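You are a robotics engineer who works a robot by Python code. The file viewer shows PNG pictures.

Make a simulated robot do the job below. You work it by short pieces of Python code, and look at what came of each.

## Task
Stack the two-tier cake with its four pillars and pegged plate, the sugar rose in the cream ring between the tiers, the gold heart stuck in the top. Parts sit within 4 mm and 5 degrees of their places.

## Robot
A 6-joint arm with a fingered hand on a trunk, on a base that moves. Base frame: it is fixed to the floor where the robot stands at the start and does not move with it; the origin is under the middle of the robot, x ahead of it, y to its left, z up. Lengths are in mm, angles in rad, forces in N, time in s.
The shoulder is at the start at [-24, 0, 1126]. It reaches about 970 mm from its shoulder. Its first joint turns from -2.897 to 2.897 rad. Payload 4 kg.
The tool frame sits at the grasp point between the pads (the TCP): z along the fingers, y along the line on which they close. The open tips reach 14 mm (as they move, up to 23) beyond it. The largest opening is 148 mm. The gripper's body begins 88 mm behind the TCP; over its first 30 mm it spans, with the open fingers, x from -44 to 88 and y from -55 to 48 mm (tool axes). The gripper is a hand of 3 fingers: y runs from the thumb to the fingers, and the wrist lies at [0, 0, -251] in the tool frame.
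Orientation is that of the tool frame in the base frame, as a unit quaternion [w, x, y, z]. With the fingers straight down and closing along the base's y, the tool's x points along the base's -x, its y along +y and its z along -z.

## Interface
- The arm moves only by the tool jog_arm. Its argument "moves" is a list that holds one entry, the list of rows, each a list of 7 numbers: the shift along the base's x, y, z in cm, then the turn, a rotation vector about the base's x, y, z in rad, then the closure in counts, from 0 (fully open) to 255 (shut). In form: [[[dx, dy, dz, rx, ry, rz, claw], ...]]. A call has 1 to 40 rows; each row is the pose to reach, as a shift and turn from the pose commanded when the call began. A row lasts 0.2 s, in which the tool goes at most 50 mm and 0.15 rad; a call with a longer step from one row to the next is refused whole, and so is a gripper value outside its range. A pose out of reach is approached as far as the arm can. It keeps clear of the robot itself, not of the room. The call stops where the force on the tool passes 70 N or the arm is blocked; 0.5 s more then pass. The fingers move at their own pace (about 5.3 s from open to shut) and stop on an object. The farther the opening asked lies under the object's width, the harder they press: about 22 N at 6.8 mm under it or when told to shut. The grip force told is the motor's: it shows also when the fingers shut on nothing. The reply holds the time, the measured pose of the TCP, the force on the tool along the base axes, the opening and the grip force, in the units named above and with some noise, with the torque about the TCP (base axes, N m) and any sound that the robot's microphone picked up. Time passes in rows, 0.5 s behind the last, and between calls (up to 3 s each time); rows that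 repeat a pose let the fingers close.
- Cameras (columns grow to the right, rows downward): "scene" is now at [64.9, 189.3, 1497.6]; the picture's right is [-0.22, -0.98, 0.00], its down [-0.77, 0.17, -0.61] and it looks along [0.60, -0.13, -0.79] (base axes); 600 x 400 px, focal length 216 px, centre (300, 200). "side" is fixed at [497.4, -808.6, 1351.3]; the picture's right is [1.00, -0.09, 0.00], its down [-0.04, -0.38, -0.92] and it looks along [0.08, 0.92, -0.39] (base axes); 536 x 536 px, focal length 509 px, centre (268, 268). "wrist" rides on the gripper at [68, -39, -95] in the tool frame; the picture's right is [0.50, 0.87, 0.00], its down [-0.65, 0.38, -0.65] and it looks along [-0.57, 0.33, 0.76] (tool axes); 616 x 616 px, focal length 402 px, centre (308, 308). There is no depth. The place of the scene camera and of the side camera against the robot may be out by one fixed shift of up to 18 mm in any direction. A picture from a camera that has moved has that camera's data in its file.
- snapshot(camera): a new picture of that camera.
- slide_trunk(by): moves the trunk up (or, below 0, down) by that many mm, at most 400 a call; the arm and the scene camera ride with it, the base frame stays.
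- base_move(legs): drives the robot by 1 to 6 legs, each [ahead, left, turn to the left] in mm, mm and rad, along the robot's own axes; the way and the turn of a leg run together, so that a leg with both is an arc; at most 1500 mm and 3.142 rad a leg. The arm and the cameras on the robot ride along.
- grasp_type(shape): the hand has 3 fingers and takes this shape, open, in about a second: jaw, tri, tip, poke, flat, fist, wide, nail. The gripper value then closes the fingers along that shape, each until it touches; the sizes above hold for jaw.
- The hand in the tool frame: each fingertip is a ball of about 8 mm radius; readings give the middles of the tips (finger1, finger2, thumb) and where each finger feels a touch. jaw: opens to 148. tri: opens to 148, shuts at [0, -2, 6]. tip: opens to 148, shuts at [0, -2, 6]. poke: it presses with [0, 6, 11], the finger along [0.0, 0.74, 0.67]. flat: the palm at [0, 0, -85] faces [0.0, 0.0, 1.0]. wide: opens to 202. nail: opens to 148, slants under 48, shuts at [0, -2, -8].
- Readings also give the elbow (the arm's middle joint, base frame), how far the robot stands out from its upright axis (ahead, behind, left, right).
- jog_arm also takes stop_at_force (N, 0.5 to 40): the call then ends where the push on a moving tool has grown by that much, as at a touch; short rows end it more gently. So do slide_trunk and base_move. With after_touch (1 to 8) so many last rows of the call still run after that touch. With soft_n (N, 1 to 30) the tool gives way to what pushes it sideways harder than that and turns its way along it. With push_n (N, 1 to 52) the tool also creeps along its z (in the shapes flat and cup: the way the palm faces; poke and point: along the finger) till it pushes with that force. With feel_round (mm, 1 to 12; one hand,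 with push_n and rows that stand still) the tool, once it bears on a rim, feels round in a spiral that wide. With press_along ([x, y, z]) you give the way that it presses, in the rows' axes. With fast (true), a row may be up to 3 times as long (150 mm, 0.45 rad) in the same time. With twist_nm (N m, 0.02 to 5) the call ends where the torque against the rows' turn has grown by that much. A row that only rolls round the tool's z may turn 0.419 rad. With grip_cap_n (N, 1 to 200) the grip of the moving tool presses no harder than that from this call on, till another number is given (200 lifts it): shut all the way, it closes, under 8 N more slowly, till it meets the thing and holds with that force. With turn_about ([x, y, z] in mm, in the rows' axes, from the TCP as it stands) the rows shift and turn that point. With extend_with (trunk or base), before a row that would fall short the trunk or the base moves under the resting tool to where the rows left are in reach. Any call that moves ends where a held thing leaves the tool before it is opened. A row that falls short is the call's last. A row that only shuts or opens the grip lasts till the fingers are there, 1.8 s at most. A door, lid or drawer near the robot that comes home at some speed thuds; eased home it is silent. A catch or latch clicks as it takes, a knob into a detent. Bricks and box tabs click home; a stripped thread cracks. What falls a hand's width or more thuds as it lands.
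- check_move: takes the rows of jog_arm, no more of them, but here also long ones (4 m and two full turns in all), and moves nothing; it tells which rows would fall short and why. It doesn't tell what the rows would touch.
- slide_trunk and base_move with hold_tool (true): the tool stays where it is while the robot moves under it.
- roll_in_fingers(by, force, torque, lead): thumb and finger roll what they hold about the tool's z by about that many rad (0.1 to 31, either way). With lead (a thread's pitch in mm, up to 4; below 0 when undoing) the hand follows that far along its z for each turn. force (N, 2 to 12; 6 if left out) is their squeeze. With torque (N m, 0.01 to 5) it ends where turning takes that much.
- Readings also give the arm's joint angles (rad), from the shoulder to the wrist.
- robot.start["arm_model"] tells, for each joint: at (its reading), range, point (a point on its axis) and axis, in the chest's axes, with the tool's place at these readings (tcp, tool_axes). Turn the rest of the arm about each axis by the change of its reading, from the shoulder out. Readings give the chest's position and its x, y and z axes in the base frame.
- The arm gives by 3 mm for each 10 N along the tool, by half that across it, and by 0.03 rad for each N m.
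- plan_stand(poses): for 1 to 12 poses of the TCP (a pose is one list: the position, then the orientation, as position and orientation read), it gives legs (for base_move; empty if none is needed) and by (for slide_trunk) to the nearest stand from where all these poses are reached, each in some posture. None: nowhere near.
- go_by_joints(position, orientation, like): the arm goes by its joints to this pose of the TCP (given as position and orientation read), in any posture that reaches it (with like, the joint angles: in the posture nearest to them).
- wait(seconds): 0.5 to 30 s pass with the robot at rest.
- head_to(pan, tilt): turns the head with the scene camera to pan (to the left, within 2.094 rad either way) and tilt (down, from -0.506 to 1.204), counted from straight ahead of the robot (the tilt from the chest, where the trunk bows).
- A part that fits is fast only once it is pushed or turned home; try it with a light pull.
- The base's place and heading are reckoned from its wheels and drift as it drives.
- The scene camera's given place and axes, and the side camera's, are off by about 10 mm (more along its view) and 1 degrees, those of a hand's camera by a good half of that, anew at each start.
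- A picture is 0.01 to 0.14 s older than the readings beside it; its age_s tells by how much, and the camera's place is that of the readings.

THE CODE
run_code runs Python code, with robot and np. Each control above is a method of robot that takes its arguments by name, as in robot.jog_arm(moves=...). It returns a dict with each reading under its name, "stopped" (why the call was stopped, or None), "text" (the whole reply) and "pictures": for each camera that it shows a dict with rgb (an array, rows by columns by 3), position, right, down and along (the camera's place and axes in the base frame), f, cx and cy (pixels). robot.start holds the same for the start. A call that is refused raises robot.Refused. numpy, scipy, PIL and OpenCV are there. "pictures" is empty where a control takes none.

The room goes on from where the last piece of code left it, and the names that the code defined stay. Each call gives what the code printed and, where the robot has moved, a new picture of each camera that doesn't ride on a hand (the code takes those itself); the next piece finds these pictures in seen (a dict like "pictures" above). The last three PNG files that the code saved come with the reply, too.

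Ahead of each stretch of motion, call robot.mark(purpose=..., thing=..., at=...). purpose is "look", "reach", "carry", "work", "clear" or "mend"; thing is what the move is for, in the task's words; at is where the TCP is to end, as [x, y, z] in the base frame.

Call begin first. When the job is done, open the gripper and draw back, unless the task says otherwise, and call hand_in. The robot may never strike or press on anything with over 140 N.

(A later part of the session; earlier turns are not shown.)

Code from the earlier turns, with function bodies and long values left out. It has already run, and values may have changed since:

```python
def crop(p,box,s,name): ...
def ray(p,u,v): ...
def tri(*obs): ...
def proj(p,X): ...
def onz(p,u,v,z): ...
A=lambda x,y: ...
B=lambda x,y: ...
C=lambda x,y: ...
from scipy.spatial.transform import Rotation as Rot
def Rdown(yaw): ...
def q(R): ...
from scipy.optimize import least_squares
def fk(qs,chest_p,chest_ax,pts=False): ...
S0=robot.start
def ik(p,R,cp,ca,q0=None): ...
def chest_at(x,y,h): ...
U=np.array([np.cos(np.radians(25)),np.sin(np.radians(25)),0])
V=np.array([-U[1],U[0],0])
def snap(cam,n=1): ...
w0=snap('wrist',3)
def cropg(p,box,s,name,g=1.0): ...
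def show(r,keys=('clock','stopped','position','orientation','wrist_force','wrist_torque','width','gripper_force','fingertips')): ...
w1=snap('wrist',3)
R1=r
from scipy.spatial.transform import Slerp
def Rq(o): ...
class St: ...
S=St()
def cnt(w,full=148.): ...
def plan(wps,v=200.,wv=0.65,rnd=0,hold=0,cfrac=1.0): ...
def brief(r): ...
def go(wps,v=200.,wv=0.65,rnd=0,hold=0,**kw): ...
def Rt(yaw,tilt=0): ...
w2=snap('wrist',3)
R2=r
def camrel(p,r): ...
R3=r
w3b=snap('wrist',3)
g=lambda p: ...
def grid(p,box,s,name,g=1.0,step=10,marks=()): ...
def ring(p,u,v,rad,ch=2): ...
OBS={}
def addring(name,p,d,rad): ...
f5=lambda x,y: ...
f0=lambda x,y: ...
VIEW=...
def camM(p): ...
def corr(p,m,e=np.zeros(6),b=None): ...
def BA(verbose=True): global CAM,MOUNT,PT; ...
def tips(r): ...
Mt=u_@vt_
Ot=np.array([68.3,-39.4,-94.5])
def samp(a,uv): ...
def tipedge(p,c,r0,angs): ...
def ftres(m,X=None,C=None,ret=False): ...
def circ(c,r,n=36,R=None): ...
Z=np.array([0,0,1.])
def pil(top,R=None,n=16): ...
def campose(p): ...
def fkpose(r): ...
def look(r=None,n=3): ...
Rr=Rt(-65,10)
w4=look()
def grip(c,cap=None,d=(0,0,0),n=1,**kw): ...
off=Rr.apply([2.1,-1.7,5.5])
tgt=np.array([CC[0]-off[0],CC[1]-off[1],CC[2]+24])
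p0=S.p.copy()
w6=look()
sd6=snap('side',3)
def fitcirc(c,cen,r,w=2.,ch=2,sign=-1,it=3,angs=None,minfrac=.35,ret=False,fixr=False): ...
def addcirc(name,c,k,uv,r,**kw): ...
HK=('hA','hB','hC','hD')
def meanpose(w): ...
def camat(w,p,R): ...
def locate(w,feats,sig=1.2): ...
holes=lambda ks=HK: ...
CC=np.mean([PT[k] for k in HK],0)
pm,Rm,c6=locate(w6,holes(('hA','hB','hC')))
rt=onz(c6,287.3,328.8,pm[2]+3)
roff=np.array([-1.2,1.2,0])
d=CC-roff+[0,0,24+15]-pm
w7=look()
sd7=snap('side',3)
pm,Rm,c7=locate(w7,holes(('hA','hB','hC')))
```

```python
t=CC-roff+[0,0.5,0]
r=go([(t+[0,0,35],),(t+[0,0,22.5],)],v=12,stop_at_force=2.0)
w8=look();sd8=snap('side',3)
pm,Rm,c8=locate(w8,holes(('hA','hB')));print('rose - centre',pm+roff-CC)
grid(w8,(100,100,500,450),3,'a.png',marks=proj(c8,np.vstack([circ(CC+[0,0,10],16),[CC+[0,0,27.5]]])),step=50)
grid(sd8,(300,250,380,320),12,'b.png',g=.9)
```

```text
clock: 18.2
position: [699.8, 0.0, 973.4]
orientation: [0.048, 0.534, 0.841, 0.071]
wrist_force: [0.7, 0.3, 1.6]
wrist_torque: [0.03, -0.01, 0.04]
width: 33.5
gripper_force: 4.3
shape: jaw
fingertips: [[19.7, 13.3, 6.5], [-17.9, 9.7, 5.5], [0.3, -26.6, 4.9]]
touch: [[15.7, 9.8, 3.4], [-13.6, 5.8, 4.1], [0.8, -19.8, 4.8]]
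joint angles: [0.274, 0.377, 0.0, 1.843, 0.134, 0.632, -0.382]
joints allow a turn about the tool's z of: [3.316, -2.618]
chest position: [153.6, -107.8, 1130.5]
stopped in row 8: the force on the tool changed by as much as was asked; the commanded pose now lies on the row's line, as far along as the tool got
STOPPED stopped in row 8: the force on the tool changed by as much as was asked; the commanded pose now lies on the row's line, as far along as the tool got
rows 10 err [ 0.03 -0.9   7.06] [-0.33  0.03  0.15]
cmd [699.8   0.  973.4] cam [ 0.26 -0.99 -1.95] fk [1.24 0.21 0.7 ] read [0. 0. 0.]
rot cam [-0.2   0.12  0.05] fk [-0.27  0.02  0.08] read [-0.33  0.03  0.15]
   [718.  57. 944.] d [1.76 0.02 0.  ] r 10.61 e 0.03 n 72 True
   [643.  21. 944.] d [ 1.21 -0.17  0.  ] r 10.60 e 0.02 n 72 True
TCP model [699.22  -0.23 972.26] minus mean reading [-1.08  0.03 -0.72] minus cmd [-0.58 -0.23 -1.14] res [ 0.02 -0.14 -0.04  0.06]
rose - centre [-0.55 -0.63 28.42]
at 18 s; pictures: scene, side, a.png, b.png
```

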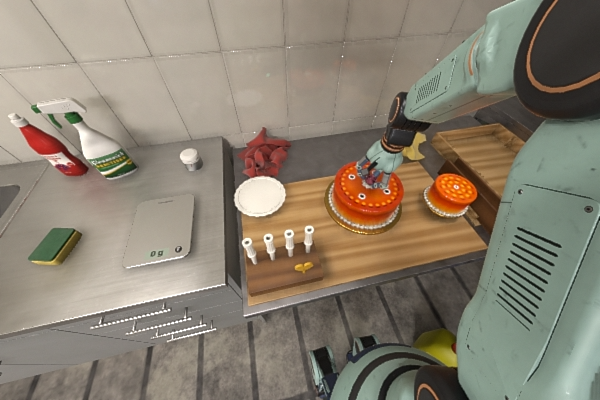

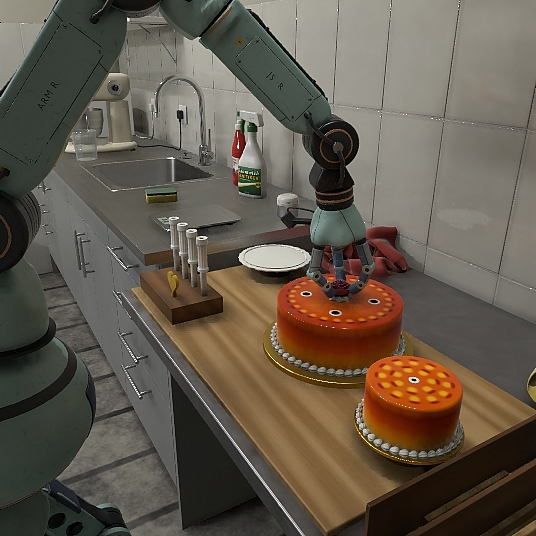

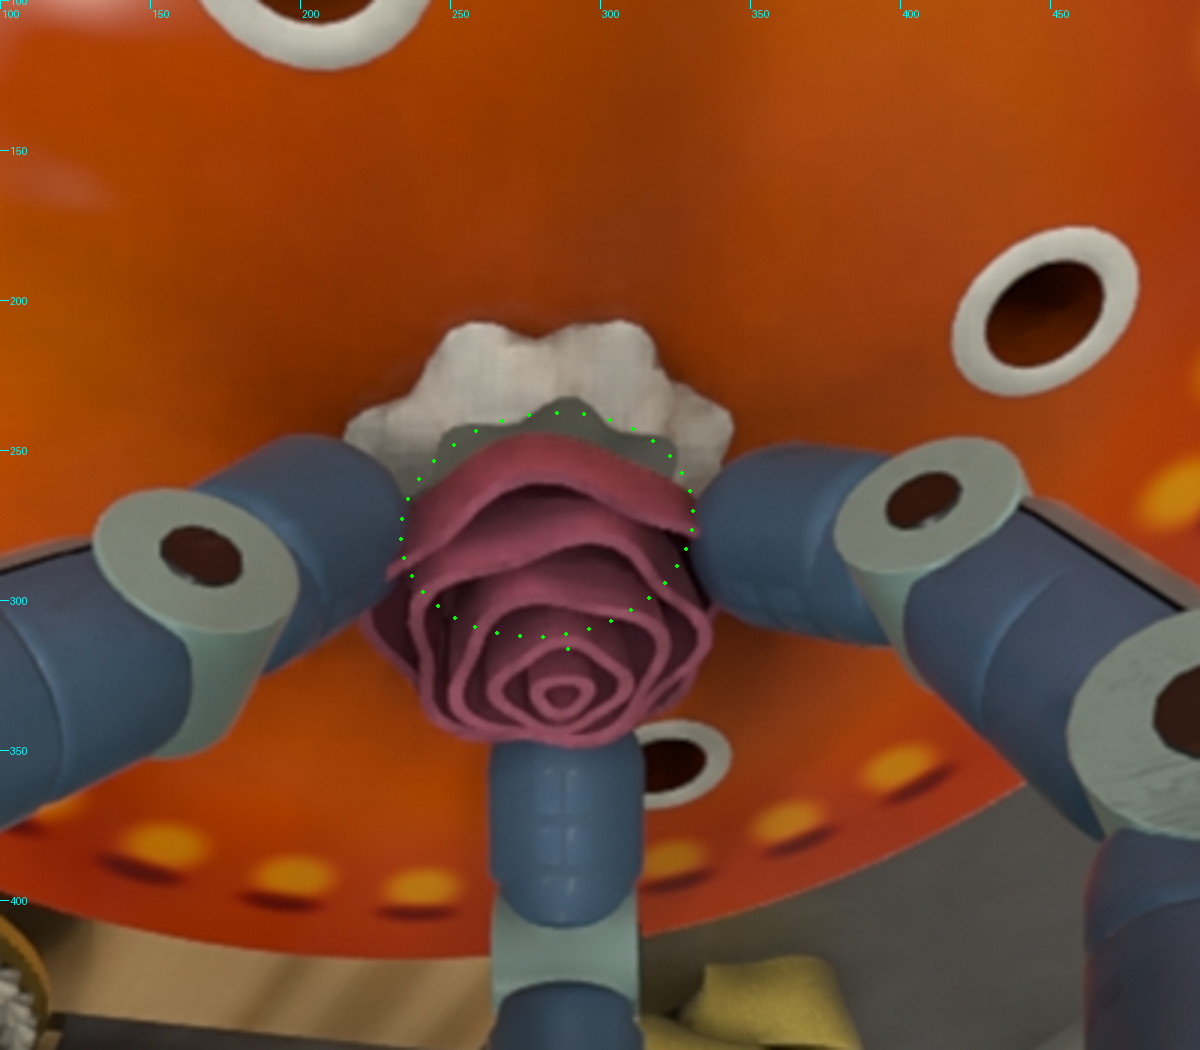

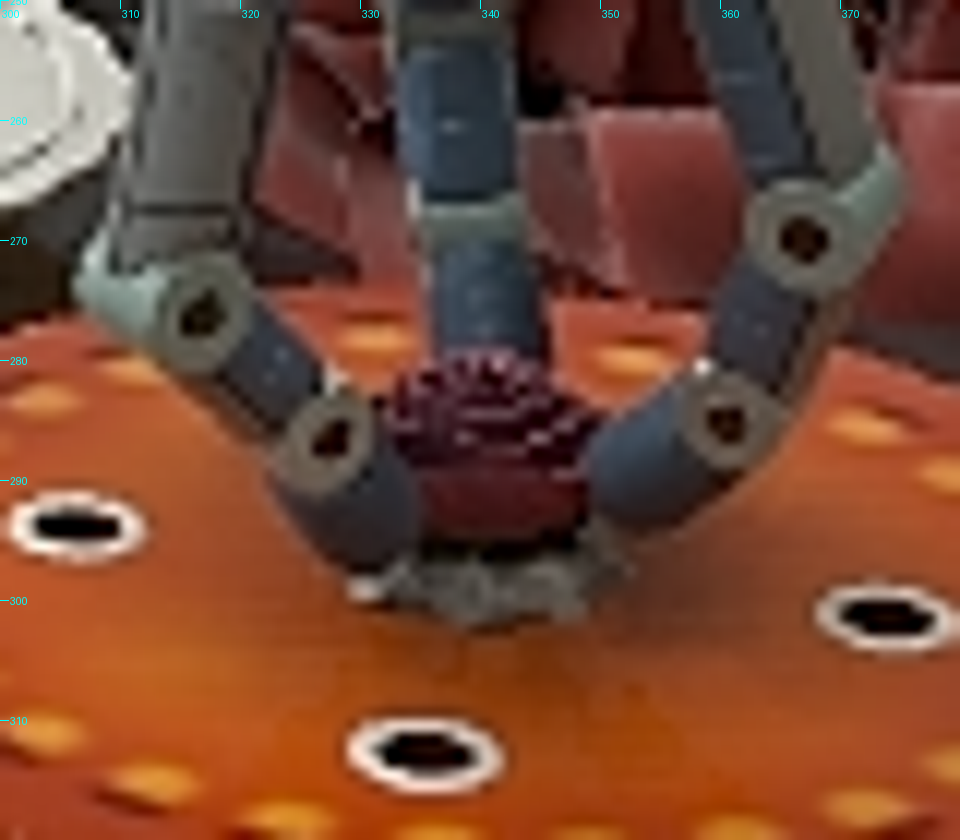

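```python
S.p=np.array([t[0],t[1],972.5])
robot.mark(purpose='clear',thing='sugar rose',at=(S.p+[-25,0,85]).tolist())
r=grip(cnt(50))
w9=look()
r=go([(S.p+[-3,0,35],),(S.p+[-25,5,90],Rt(-65,4),cnt(46))],v=130,rnd=15)
w10=look();sd10=snap('side',4);sc10=snap('scene',3)
pm,Rm,c10=locate(w10,holes())
grid(w9,(100,100,500,450),3,'a.png',step=50)
grid(w10,(0,0,616,616),2,'c.png',marks=proj(c10,[CC+[0,0,h] for h in(27.5,32)]),step=50)
grid(sd10,(300,250,380,320),12,'b.png',g=.9,marks=proj(CAM['sd'],np.vstack([circ(CC+[0,0,23],18.5),[CC+[0,0,32]]])))
```

```text
clock: 19.2
position: [699.9, 0.1, 973.2]
orientation: [0.048, 0.534, 0.841, 0.072]
wrist_force: [0.0, -0.1, -0.4]
mean force: [0.07, -0.13, 0.34]
wrist_torque: [0.04, -0.04, -0.01]
width: 50.8
gripper_force: 0.0
shape: jaw
fingertips: [[28.3, 17.2, 5.3], [-27.8, 16.7, 5.7], [0.0, -32.4, 5.8]]
joint angles: [0.274, 0.377, 0.0, 1.843, 0.134, 0.632, -0.382]
joints allow a turn about the tool's z of: [3.316, -2.618]
chest position: [153.6, -107.8, 1130.5]
cmd [699.77   0.9  972.5 ] cam [ 0.32 -1.9  -1.23] fk [ 1.27 -0.69  1.6 ] read [ 0.13 -0.8   0.7 ]
rot cam [-0.19  0.1   0.05] fk [-0.27  0.02  0.08] read [-0.23 -0.03  0.15]
clock: 20.7
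position: [672.4, 4.9, 1062.8]
orientation: [0.02, 0.538, 0.842, 0.029]
wrist_force: [-0.4, 0.7, 0.4]
wrist_torque: [0.0, -0.02, 0.01]
width: 46.1
gripper_force: 0.1
shape: jaw
fingertips: [[27.1, 16.6, 5.5], [-26.5, 15.3, 5.4], [-0.1, -30.7, 5.9]]
joint angles: [0.244, 0.244, 0.0, 1.747, 0.058, 0.953, -0.283]
joints allow a turn about the tool's z of: [3.316, -2.618]
chest position: [153.6, -107.9, 1130.5]
rows 6 err [-2.37 -1.    0.3 ] [-0.11 -0.09 -0.16]
cmd [ 674.77    5.9  1062.5 ] cam [ 0.25 -1.77 -0.77] fk [-0.55  0.63  1.33] read [-2.37 -1.    0.3 ]
rot cam [-0.03 -0.19  0.07] fk [-0.07 -0.18  0.02] read [-0.11 -0.09 -0.16]
   [718.  57. 944.] d [ 0.87 -0.2   0.  ] r 10.65 e 0.04 n 72 True
   [643.  21. 944.] d [ 0.49 -0.29  0.  ] r 10.65 e 0.03 n 72 True
   [679. -54. 944.] d [ 0.6  -0.73  0.  ] r 10.70 e 0.05 n 59 True
   [755. -18. 944.] d [ 0.67 -0.55  0.  ] r 10.73 e 0.04 n 72 True
TCP model [ 673.53    5.43 1062.08] minus mean reading [-0.34  0.24 -0.7 ] minus cmd [-1.23 -0.47 -0.42] res [-0.16 -0.17 -0.14  0.06  0.14 -0.1   0.23  0.13]
at 21 s; pictures: scene, side, a.png, c.png, b.png
```

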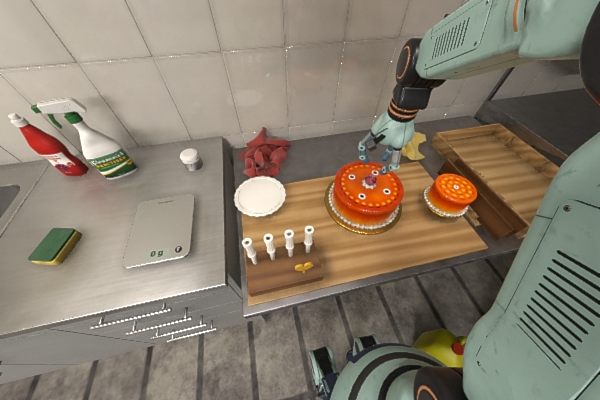

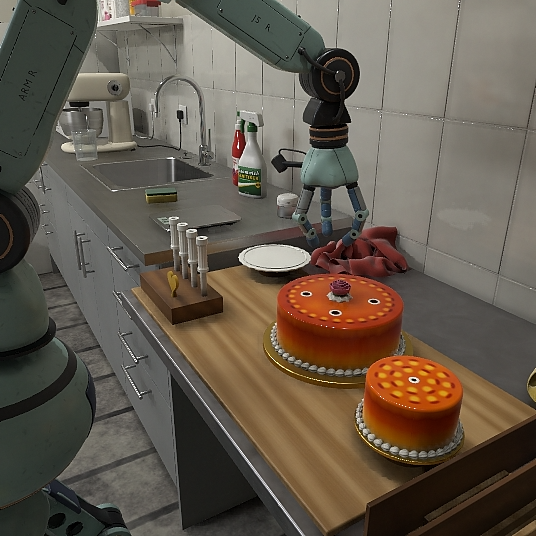

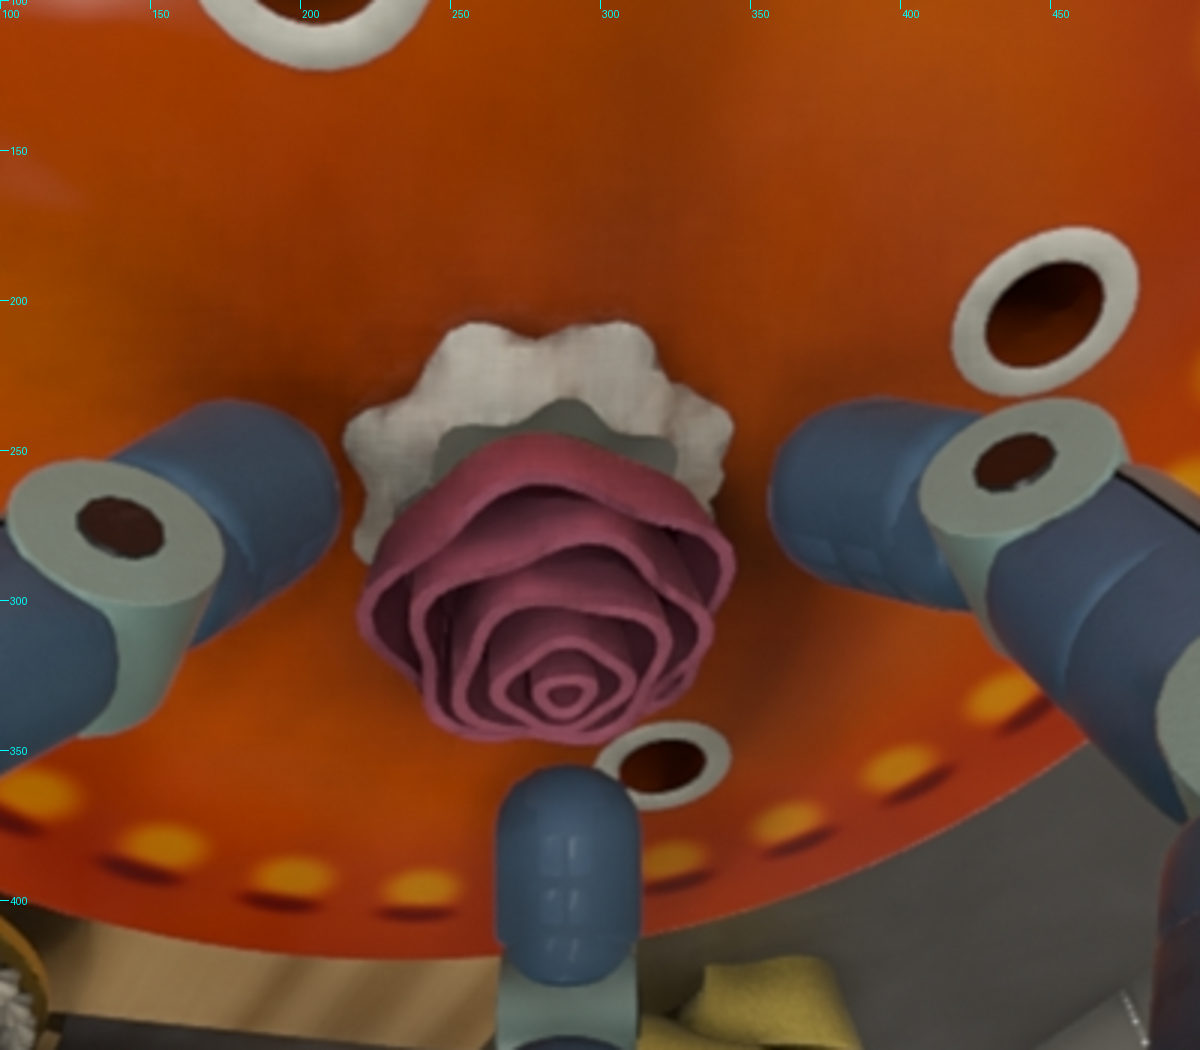

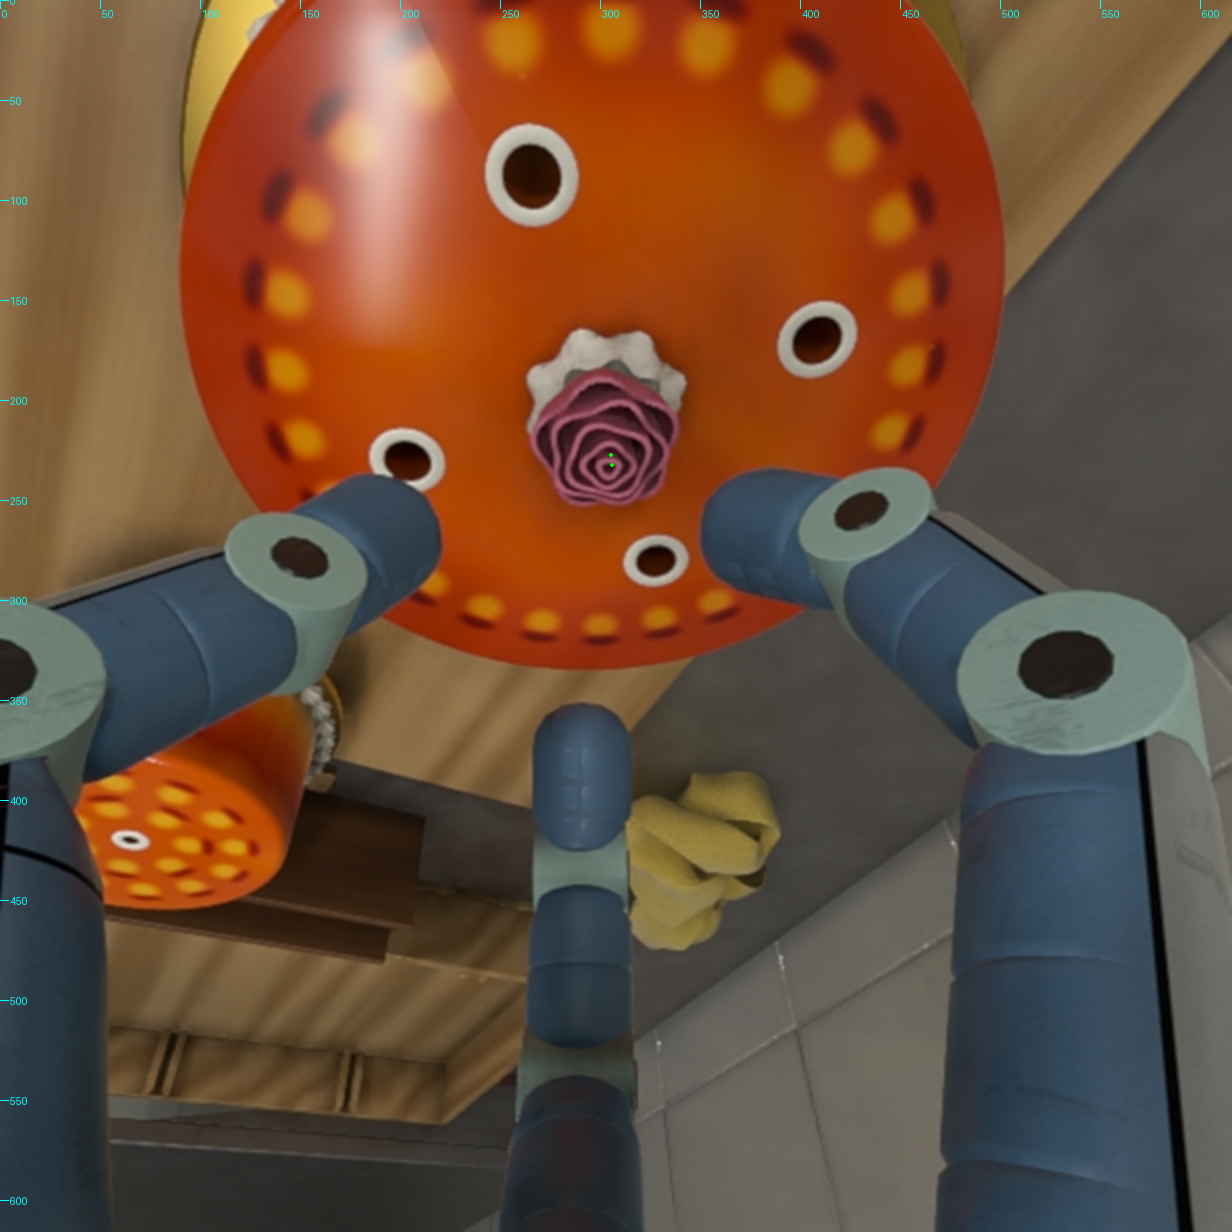

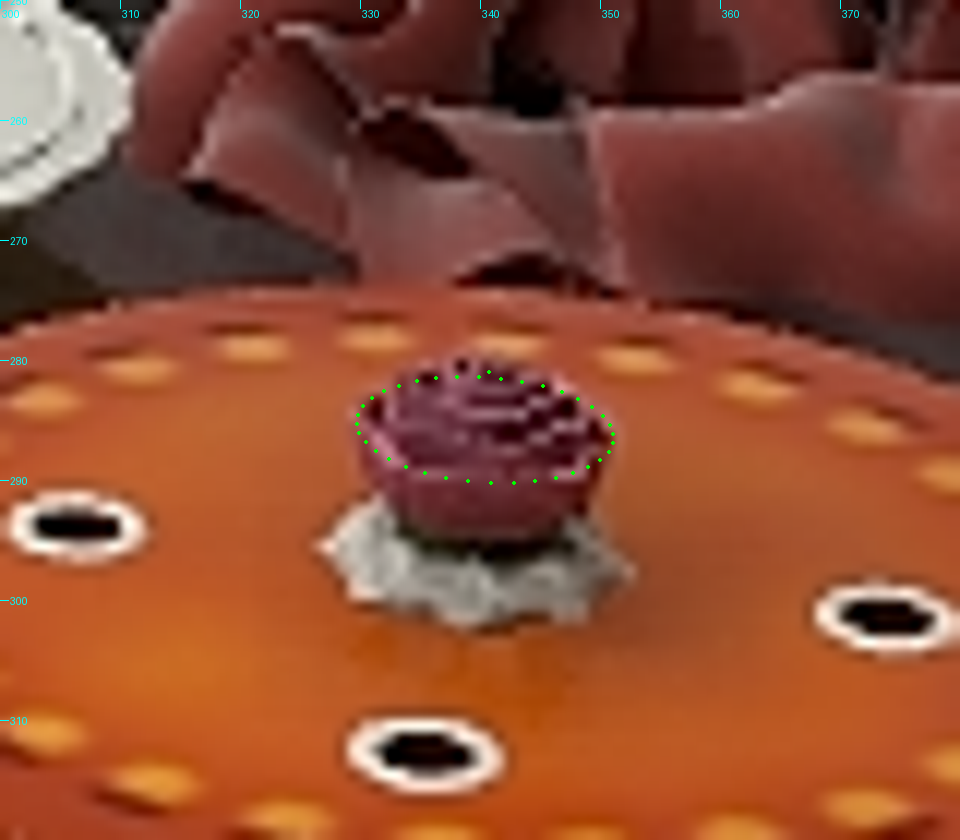

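```python
def plan(wps,v=200.,wv=0.65,rnd=0,hold=0):
    Ps=[S.p]+[np.array(w[0],float) for w in wps];Rs=[S.R];Cs=[S.c]
    for w in wps:
        Rs.append(w[1] if len(w)>1 and w[1] is not None else Rs[-1]);Cs.append(w[2] if len(w)>2 and w[2] is not None else Cs[-1])
    Ps=np.array(Ps)
    d=[max(np.linalg.norm(Ps[i+1]-Ps[i]),(Rs[i+1]*Rs[i].inv()).magnitude()*v/wv,1e-3) for i in range(len(wps))]
    s=np.r_[0,np.cumsum(d)];L=s[-1];n=1;dn=5.5 if v>100 else 3. if v>40 else 1.5;up=2.5 if v>40 else 1.2
    while True:
        k=np.arange(n);wgt=np.minimum(np.minimum(1,(k+.7)/up),np.sin(np.pi/2*np.minimum(1,(n-k-.2)/dn))**2)
        if L/wgt.sum()<=v*.2: break
        n+=1
    ss=np.minimum(np.cumsum(wgt)/wgt.sum()*L,L)
    pos=lambda t:np.array([np.interp(t,s,Ps[:,j]) for j in range(3)]).T
    sl=Slerp(s,Rot.concatenate(Rs));rows=[]
    for t in ss:
        h=min(rnd,t,L-t);p=pos(np.linspace(t-h,t+h,21)).mean(0)
        rows.append([*((p-S.p)/10),*(sl(t)*S.R.inv()).as_rotvec(),float(np.interp(t,s,Cs))])
    rows+=[rows[-1]]*hold
    return [[float(x) for x in r] for r in rows],(Ps[-1],Rs[-1],Cs[-1])
Rp=Rt(-40)
gp=PT['p1']+[0,0,-16]
robot.mark(purpose='reach',thing='first pillar',at=gp.tolist())
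r=go([(gp+[25,-20,85],Rp,cnt(42)),(gp+[0,0,60],),(gp,)],v=220,rnd=25)
w11=look();sd11=snap('side',3)
c11=camat(w11,*meanpose(w11))
def pil(top,R=None,n=16,L=None):
    ax=Z if R is None else R.apply(Z)
    return np.vstack([circ(top-ax*h,r,n,R) for h,r in((0,11),(0,5.5),(10,11),(68,11),(L or 123,6))])
grid(w11,(0,0,616,616),2,'a.png',marks=proj(c11,np.vstack([pil(PT['p1']),pil(PT['p2'])])),step=50)
```

```text
clock: 23.9
position: [391.4, 286.5, 992.8]
orientation: [-0.001, 0.34, 0.94, -0.002]
wrist_force: [0.7, 0.1, 0.2]
wrist_torque: [0.01, -0.02, 0.01]
width: 42.7
gripper_force: 0.0
shape: jaw
fingertips: [[25.0, 14.3, 6.4], [-26.0, 13.9, 6.2], [0.5, -29.5, 5.8]]
joint angles: [-0.667, 0.258, 0.0, 2.0, -0.115, 0.785, 0.297]
joints allow a turn about the tool's z of: [2.618, -3.316]
chest position: [153.7, -107.7, 1130.5]
rows 15 err [-0.43 -2.15  0.99] [-0.18  0.19  0.23]
cmd [391.83 288.65 991.81] cam [-1.47 -2.26 -0.55] fk [ 0.11 -0.58  1.37] read [-0.43 -2.15  0.99]
rot cam [-0.16  0.13  0.13] fk [-0.1   0.05  0.08] read [-0.18  0.19  0.23]
at 24 s; pictures: scene, side, a.png
```

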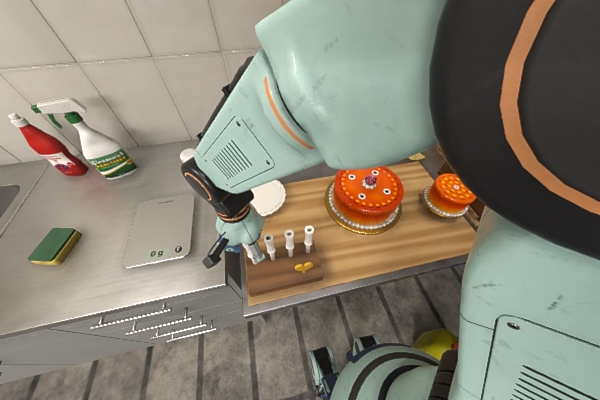

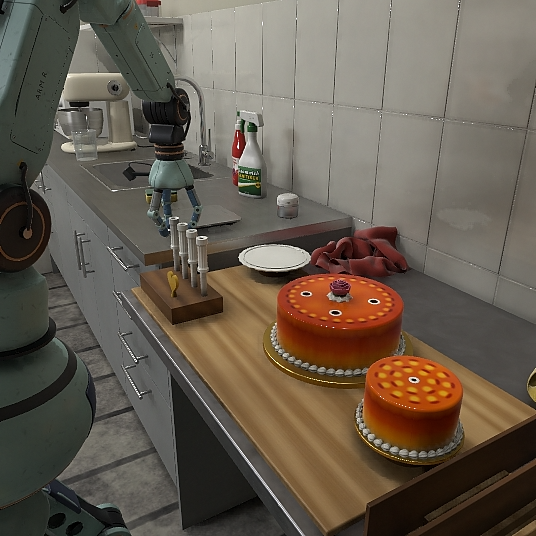

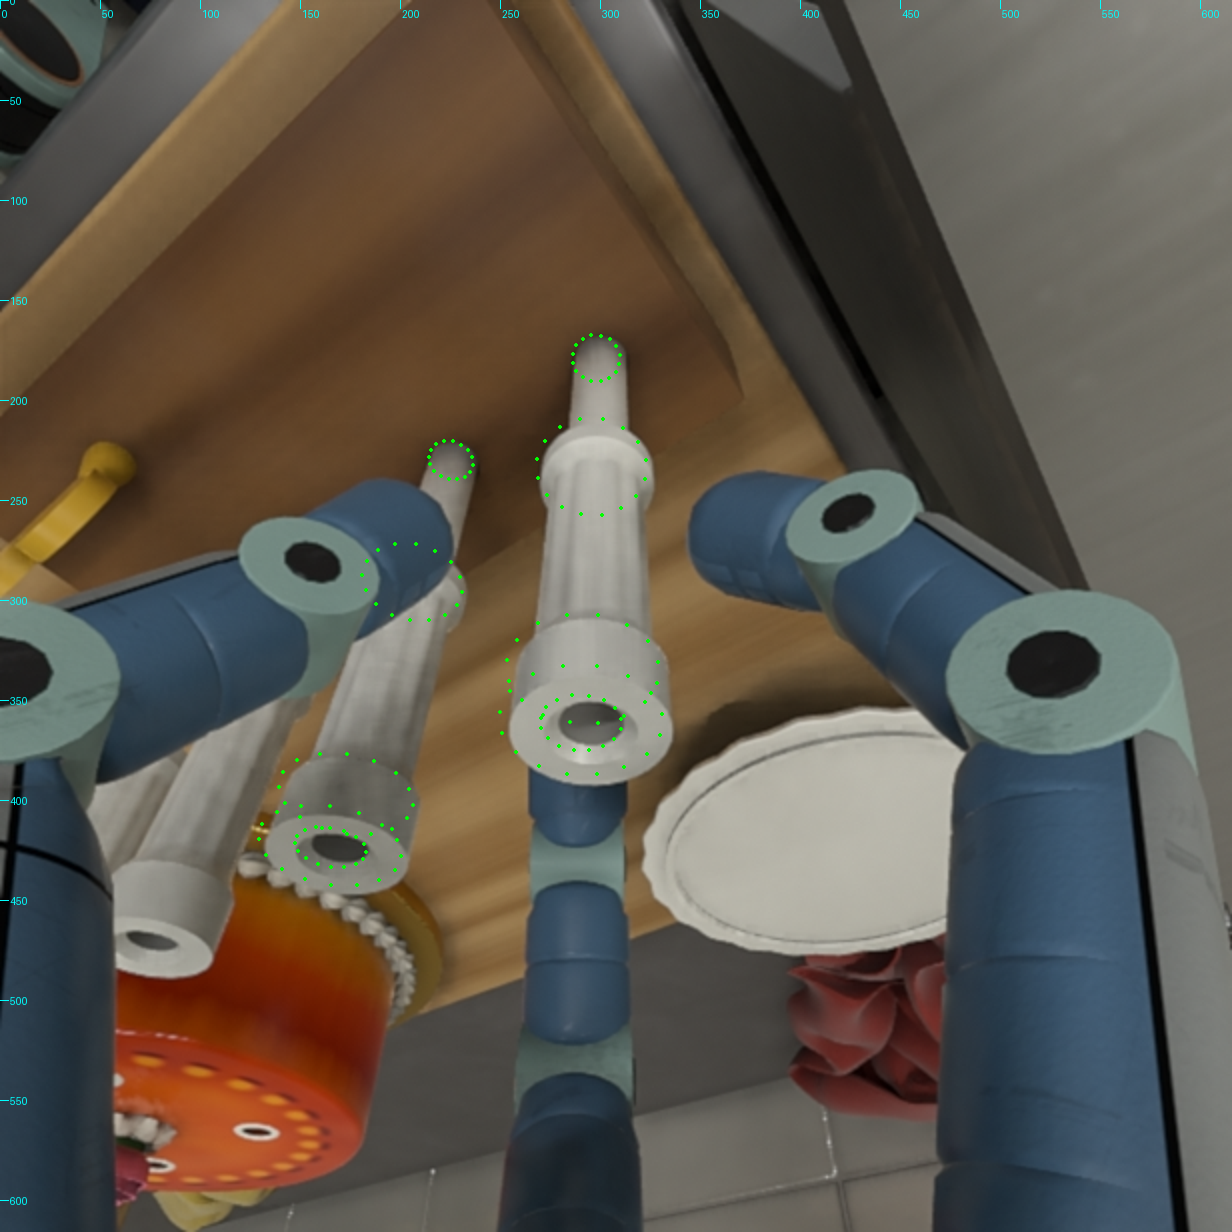

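```python
def nomat(w):
    p,R=meanpose(w);c=dict(w);M=R.as_matrix()@Mt;c.update(position=p+R.apply(Ot),right=M[:,0],down=M[:,1],along=M[:,2]);return c
for w,r_ in((w0,S0),(w1,R1),(w2,R2),(w3b,R3)): w['read']={k:v for k,v in r_.items() if k!='pictures'}
GRAY=(.33,.33,.34)
def ptop(c,guess,fixr=False):
    """pillar top face centre at guess z: near edge (side->top) and far edge (top->background)"""
    x,_,_,_=fitcirc(c,guess,11,w=2.5,it=2,fixr=True,ch=GRAY,minfrac=.04)
    return fitcirc(c,x,11,w=.8,ch=GRAY,minfrac=.04,fixr=fixr)
for v,c,ks in(('w11',c11,('p1','p2')),('w3',CAM['w3'],('p1','p3')),('w2',CAM['w2'],('p4',))):
    for k in ks:
        x,rr,e,n=ptop(c,PT[k]+([1,1,0] if v=='w11' else 0));print(v,k,x,rr,e,n);OBS.setdefault(v,{})[k]=tuple(proj(c,x))
addcirc('w11',c11,'hA',(128,566),10.6,w=4)
for k in HK: addcirc('w10',c10,k,proj(c10,PT[k]),10.6)
addcirc('w10',c10,'top',(65,420),7)
for k in('hA','hB'): addcirc('w8',c8,k,proj(c8,PT[k]),10.6)
for v,w in dict(w0=w0,w1=w1,w2=w2,w3=w3b,w4=w4,w6=w6,w8=w8,w10=w10,w11=w11).items(): VIEW[v]=(nomat(w),'wrist',0 if v=='w0' else 1)
BA()
p,R=meanpose(w11);c11=camat(w11,p,R)
for dz in(-2,0,2):
    x,rr,e,n=ptop(c11,PT['p1']+[0,0,dz]);print(dz,x-p,rr,e)
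print('p1 rel TCP',PT['p1']-(CAM['w11']['position']-c11['position'])-p)
```

```text
w11 p1 [ 394.11  289.57 1007.81] 11.193646634859453 0.03455664684456039 67
w11 p2 [ 415.82  243.79 1007.82] 11.199940751729013 0.0595409496348811 69
w3 p1 [ 393.34  288.55 1007.81] 11.122773009805941 0.057138968103346954 65
w3 p3 [ 435.72  198.33 1007.9 ] 11.112043414577334 0.09353863708304289 72
w2 p4 [ 456.43  153.84 1007.81] 11.061937366662704 0.07142391448155383 72
w11 hA [721.56  56.27 943.82] 11.26 0.39 72
w10 hA [718.16  57.52 943.82] 10.61 0.04 72
w10 hB [642.71  21.23 943.86] 10.61 0.03 72
w10 hC [678.97 -54.39 943.86] 10.66 0.05 63
w10 hD [754.38 -18.01 943.83] 10.69 0.04 72
w10 top [ 734.54 -264.61  954.63] 7.16 0.1 72
w8 hA [718.07  57.47 943.82] 10.54 0.03 72
w8 hB [642.69  21.17 943.86] 10.53 0.02 72
cost 26.22716964312354 233
{'wrist': array([ 6.32, -5.33,  2.76,  0.57,  0.09,  0.44]), 'scene': array([-5.25,  2.77, 32.22, -0.44, -0.27, -0.39]), 'side': array([-2.18,  4.6 , 23.48,  0.02,  0.19, -0.21])} [-2.47  2.6   0.14] sd [0.3  0.38 0.74 0.08 0.1  0.1 ]
w0 [-0.52  0.03 -0.03 -0.01 -0.06  0.  ] {'bdFR': [-0.1, 0.7]}
w1 [-0.55 -1.17 -0.24  0.07 -0.07  0.03] {}
w2 [ 0.23  0.25  0.2  -0.02  0.02  0.01] {}
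w3 [ 0.29  0.52 -0.21 -0.08  0.05 -0.01] {'bdFR': [-0.6, -0.6]}
sc0 [-0.4   0.24 -0.31 -0.01 -0.03 -0.01] {}
sc1 [ 0.39 -0.23  0.34  0.01  0.03  0.01] {}
sd [-0.    0.01  0.02  0.    0.   -0.  ] {}
w6 [ 0.09 -0.77 -0.33  0.03  0.   -0.01] {}
w4 [-0.07 -0.16  0.12  0.   -0.   -0.  ] {}
w8 [-0.02 -0.33 -0.58  0.01  0.   -0.  ] {}
w10 [ 0.35 -0.1  -0.16 -0.    0.03 -0.02] {}
w11 [-0.26  0.19  0.07  0.01  0.    0.  ] {}
bdBR [ 961.37 -217.98  849.02] [4.08 2.2  2.21]
bdFL [288.87 278.36 849.08] [1.75 2.18 2.02]
bdFR [ 602.15 -386.39  849.  ] [1.74 1.52 1.9 ]
hA [718.56  57.83 944.82] [0.55 0.46 0.84]
hB [643.14  21.55 944.9 ] [0.48 0.41 0.83]
hC [679.36 -53.94 944.91] [0.53 0.47 0.82]
hD [754.85 -17.67 944.84] [0.62 0.51 0.84]
p1 [ 393.13  289.5  1008.95] [0.7  0.46 0.9 ]
p2 [ 414.41  244.39 1008.99] [0.72 0.52 0.88]
p3 [ 435.54  199.2  1009.04] [0.71 0.48 0.88]
p4 [ 457.02  154.19 1008.97] [0.61 0.54 0.89]
rkBL [408.87 324.37 885.45] [1.91 0.91 2.12]
rkBR [494.12 144.76 885.58] [0.86 0.78 1.36]
rkBRb [494.25 144.82 852.22] [1.92 4.04 3.59]
rkFL [310.41 277.74 885.76] [0.95 0.62 2.5 ]
rkFR [394.89  98.27 885.69] [1.12 1.49 1.26]
rkFRb [395.84  96.9  853.15] [1.45 3.78 3.7 ]
rose [358.3  234.16 913.27] [1.02 0.69 1.42]
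top [ 734.91 -263.61  955.79] [0.76 0.68 0.96]
-2 [ 3.89  2.35 14.54] 11.338320338280562 0.03975234492805413
0 [ 1.67  2.83 16.54] 11.034066207844365 0.038076780362743534
2 [-0.54  3.32 18.54] 10.730073054490092 0.037368869476873456
p1 rel TCP [ 1.75  2.81 16.46]
at 24 s; pictures: none, as the robot has not moved
```

```python
r=grip(255,12,d=(1.5,2.3,0))
w12=look();p,R=meanpose(w12);c12=camat(w12,p,R)
for dz in(-1,0,1):
    x,rr,e,n=ptop(c12,PT['p1']+[0,0,dz]);print(dz,x-p,x-PT['p1'],rr,e)
grid(w12,(130,120,460,460),3,'a.png',marks=proj(c12,np.vstack([pil(PT['p1']),pil(PT['p2'])])),step=50)
```

```text
clock: 25.8
position: [392.6, 288.6, 993.6]
orientation: [0.0, 0.34, 0.94, -0.001]
wrist_force: [-0.2, 0.3, 0.9]
wrist_torque: [0.01, -0.01, -0.01]
width: 14.6
gripper_force: 8.5
shape: jaw
fingertips: [[10.2, 5.6, 5.2], [-12.3, 6.4, 5.8], [0.3, -15.9, 5.1]]
touch: [[7.1, 4.0, 5.9], [-7.1, 5.0, 6.2], [-0.8, -10.0, 4.7]]
joint angles: [-0.665, 0.264, 0.0, 1.991, -0.113, 0.789, 0.293]
joints allow a turn about the tool's z of: [2.618, -3.316]
chest position: [153.6, -107.8, 1130.5]
cmd [393.33 290.95 991.81] cam [-1.66 -1.55  0.24] fk [ 0.14 -1.18  1.16] read [-0.73 -2.35  1.79]
rot cam [-0.14  0.13  0.18] fk [-0.13  0.13  0.1 ] read [-0.11  0.04  0.23]
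-1 [-1.22 -1.06 15.07] [-1.77 -1.31 -1.  ] 11.001209061727998 0.33078539026767206
0 [ 2.52 -2.35 16.07] [ 1.97 -2.6   0.  ] 11.052010865083275 0.09846815941829767
1 [ 1.41 -2.04 17.07] [ 0.86 -2.29  1.  ] 10.90036010065856 0.09710820015534605
at 26 s; pictures: scene, side, a.png
```

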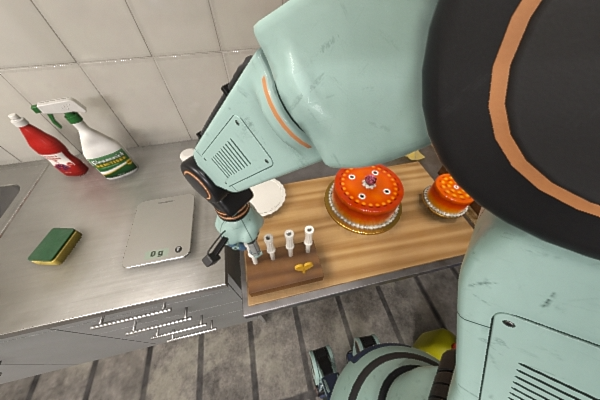

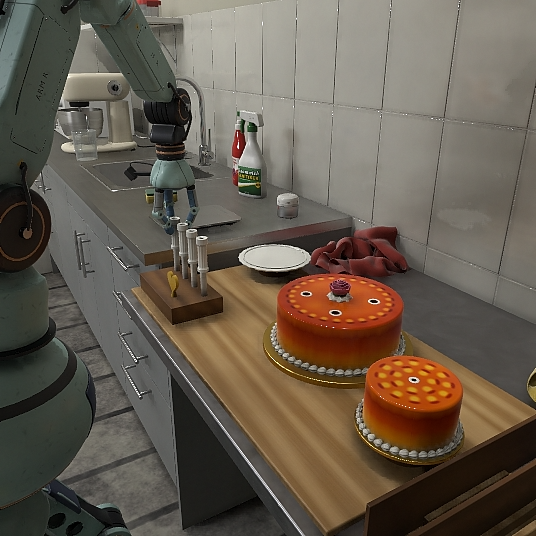

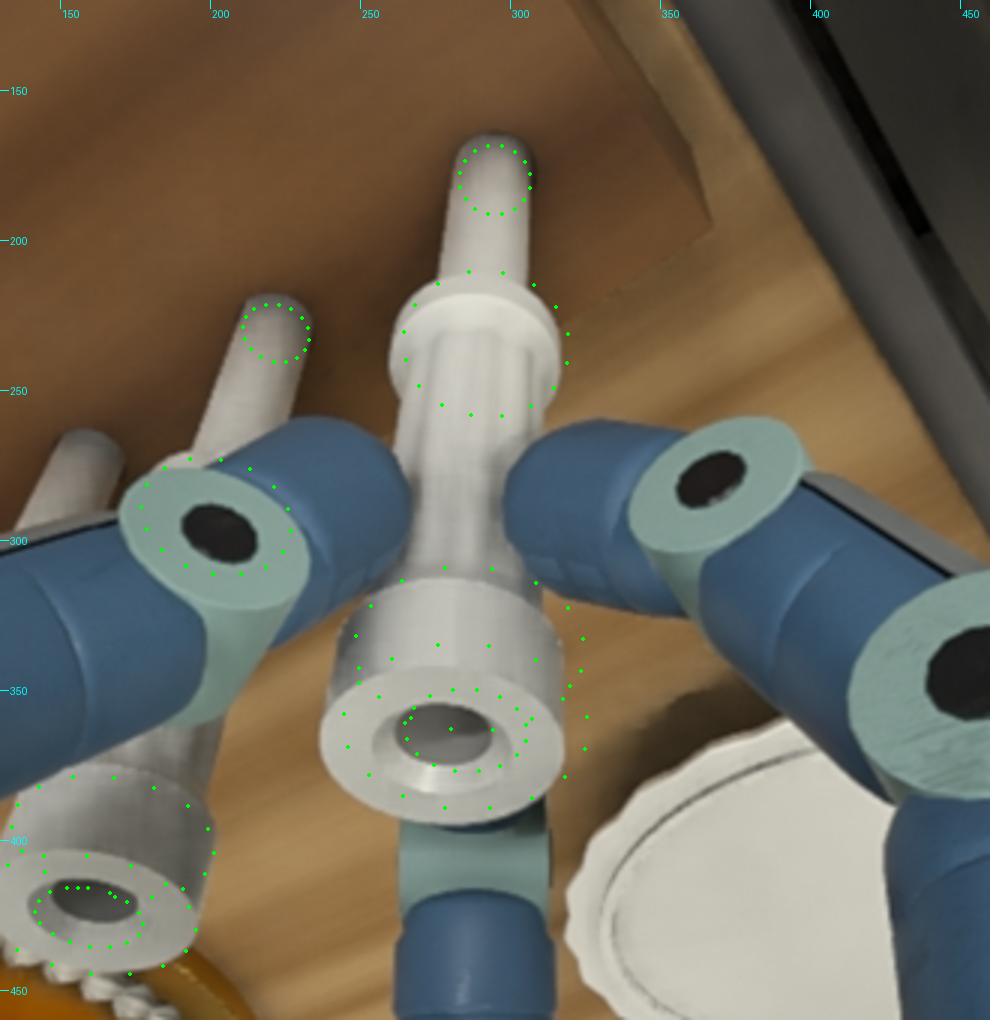

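```python
CC=np.mean([PT[k] for k in HK],0)
h=PT['hD'];p0=S.p.copy()
robot.mark(purpose='carry',thing='first pillar',at=(h+[0,0,52]).tolist())
hov=np.array([h[0]+1,h[1]-1,1098])
r=go([(p0+[0,0,115],),(np.r_[(p0+60*U-15*V)[:2],1160],),(hov+[-30,25,50],),(hov+[0,0,25],),(hov,)],v=200,rnd=35)
w13=look();sd13=snap('side',4);sc13=snap('scene',3)
pm,Rm,c13=locate(w13,holes())
grid(w13,(100,30,480,420),3,'a.png',step=50,marks=proj(c13,[PT[k] for k in HK]))
grid(sd13,(320,190,440,320),8,'b.png',g=.9)
```

```text
clock: 30.3
position: [756.2, -17.7, 1099.9]
orientation: [-0.001, 0.34, 0.94, -0.002]
wrist_force: [0.4, 0.0, -0.8]
wrist_torque: [-0.01, 0.06, 0.01]
width: 14.7
gripper_force: 8.4
shape: jaw
fingertips: [[10.2, 5.6, 5.2], [-13.1, 7.9, 5.4], [0.6, -15.1, 6.4]]
touch: [[5.4, 2.9, 6.1], [-8.2, 3.7, 4.8], [-0.9, -10.0, 4.5]]
joint angles: [0.309, 0.466, 0.0, 1.278, 0.04, 1.276, -0.766]
joints allow a turn about the tool's z of: [3.665, -2.094]
chest position: [153.7, -107.9, 1130.5]
rows 21 err [0.35 0.97 1.9 ] [-0.18  0.19  0.23]
cmd [ 755.85  -18.67 1098.  ] cam [1.38 0.69 0.93] fk [0.62 1.08 1.88] read [0.35 0.97 1.9 ]
rot cam [-0.15  0.15  0.14] fk [-0.12  0.2   0.09] read [-0.18  0.19  0.23]
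   [719.  58. 945.] d [0.97 0.38 0.  ] r 10.63 e 0.03 n 72 True
numpy/_core/fromnumeric.py:3860: RuntimeWarning: Mean of empty slice.
  return _methods._mean(a, axis=axis, dtype=dtype,
numpy/_core/_methods.py:144: RuntimeWarning: invalid value encountered in scalar divide
  ret = ret.dtype.type(ret / rcount)
   [643.  22. 945.] d [0. 0. 0.] r 10.45 e nan n 0 False
   [679. -54. 945.] d [0.81 0.27 0.  ] r 10.45 e 0.08 n 36 True
   [755. -18. 945.] d [1.16 0.16 0.  ] r 10.69 e 0.04 n 58 True
TCP model [ 755.77  -18.04 1099.1 ] minus mean reading [-0.87 -0.29 -0.47] minus cmd [-0.08  0.62  1.1 ] res [ 0.02 -0.06 -0.13  0.2   0.09 -0.27]
at 30 s; pictures: scene, side, a.png, b.png
```

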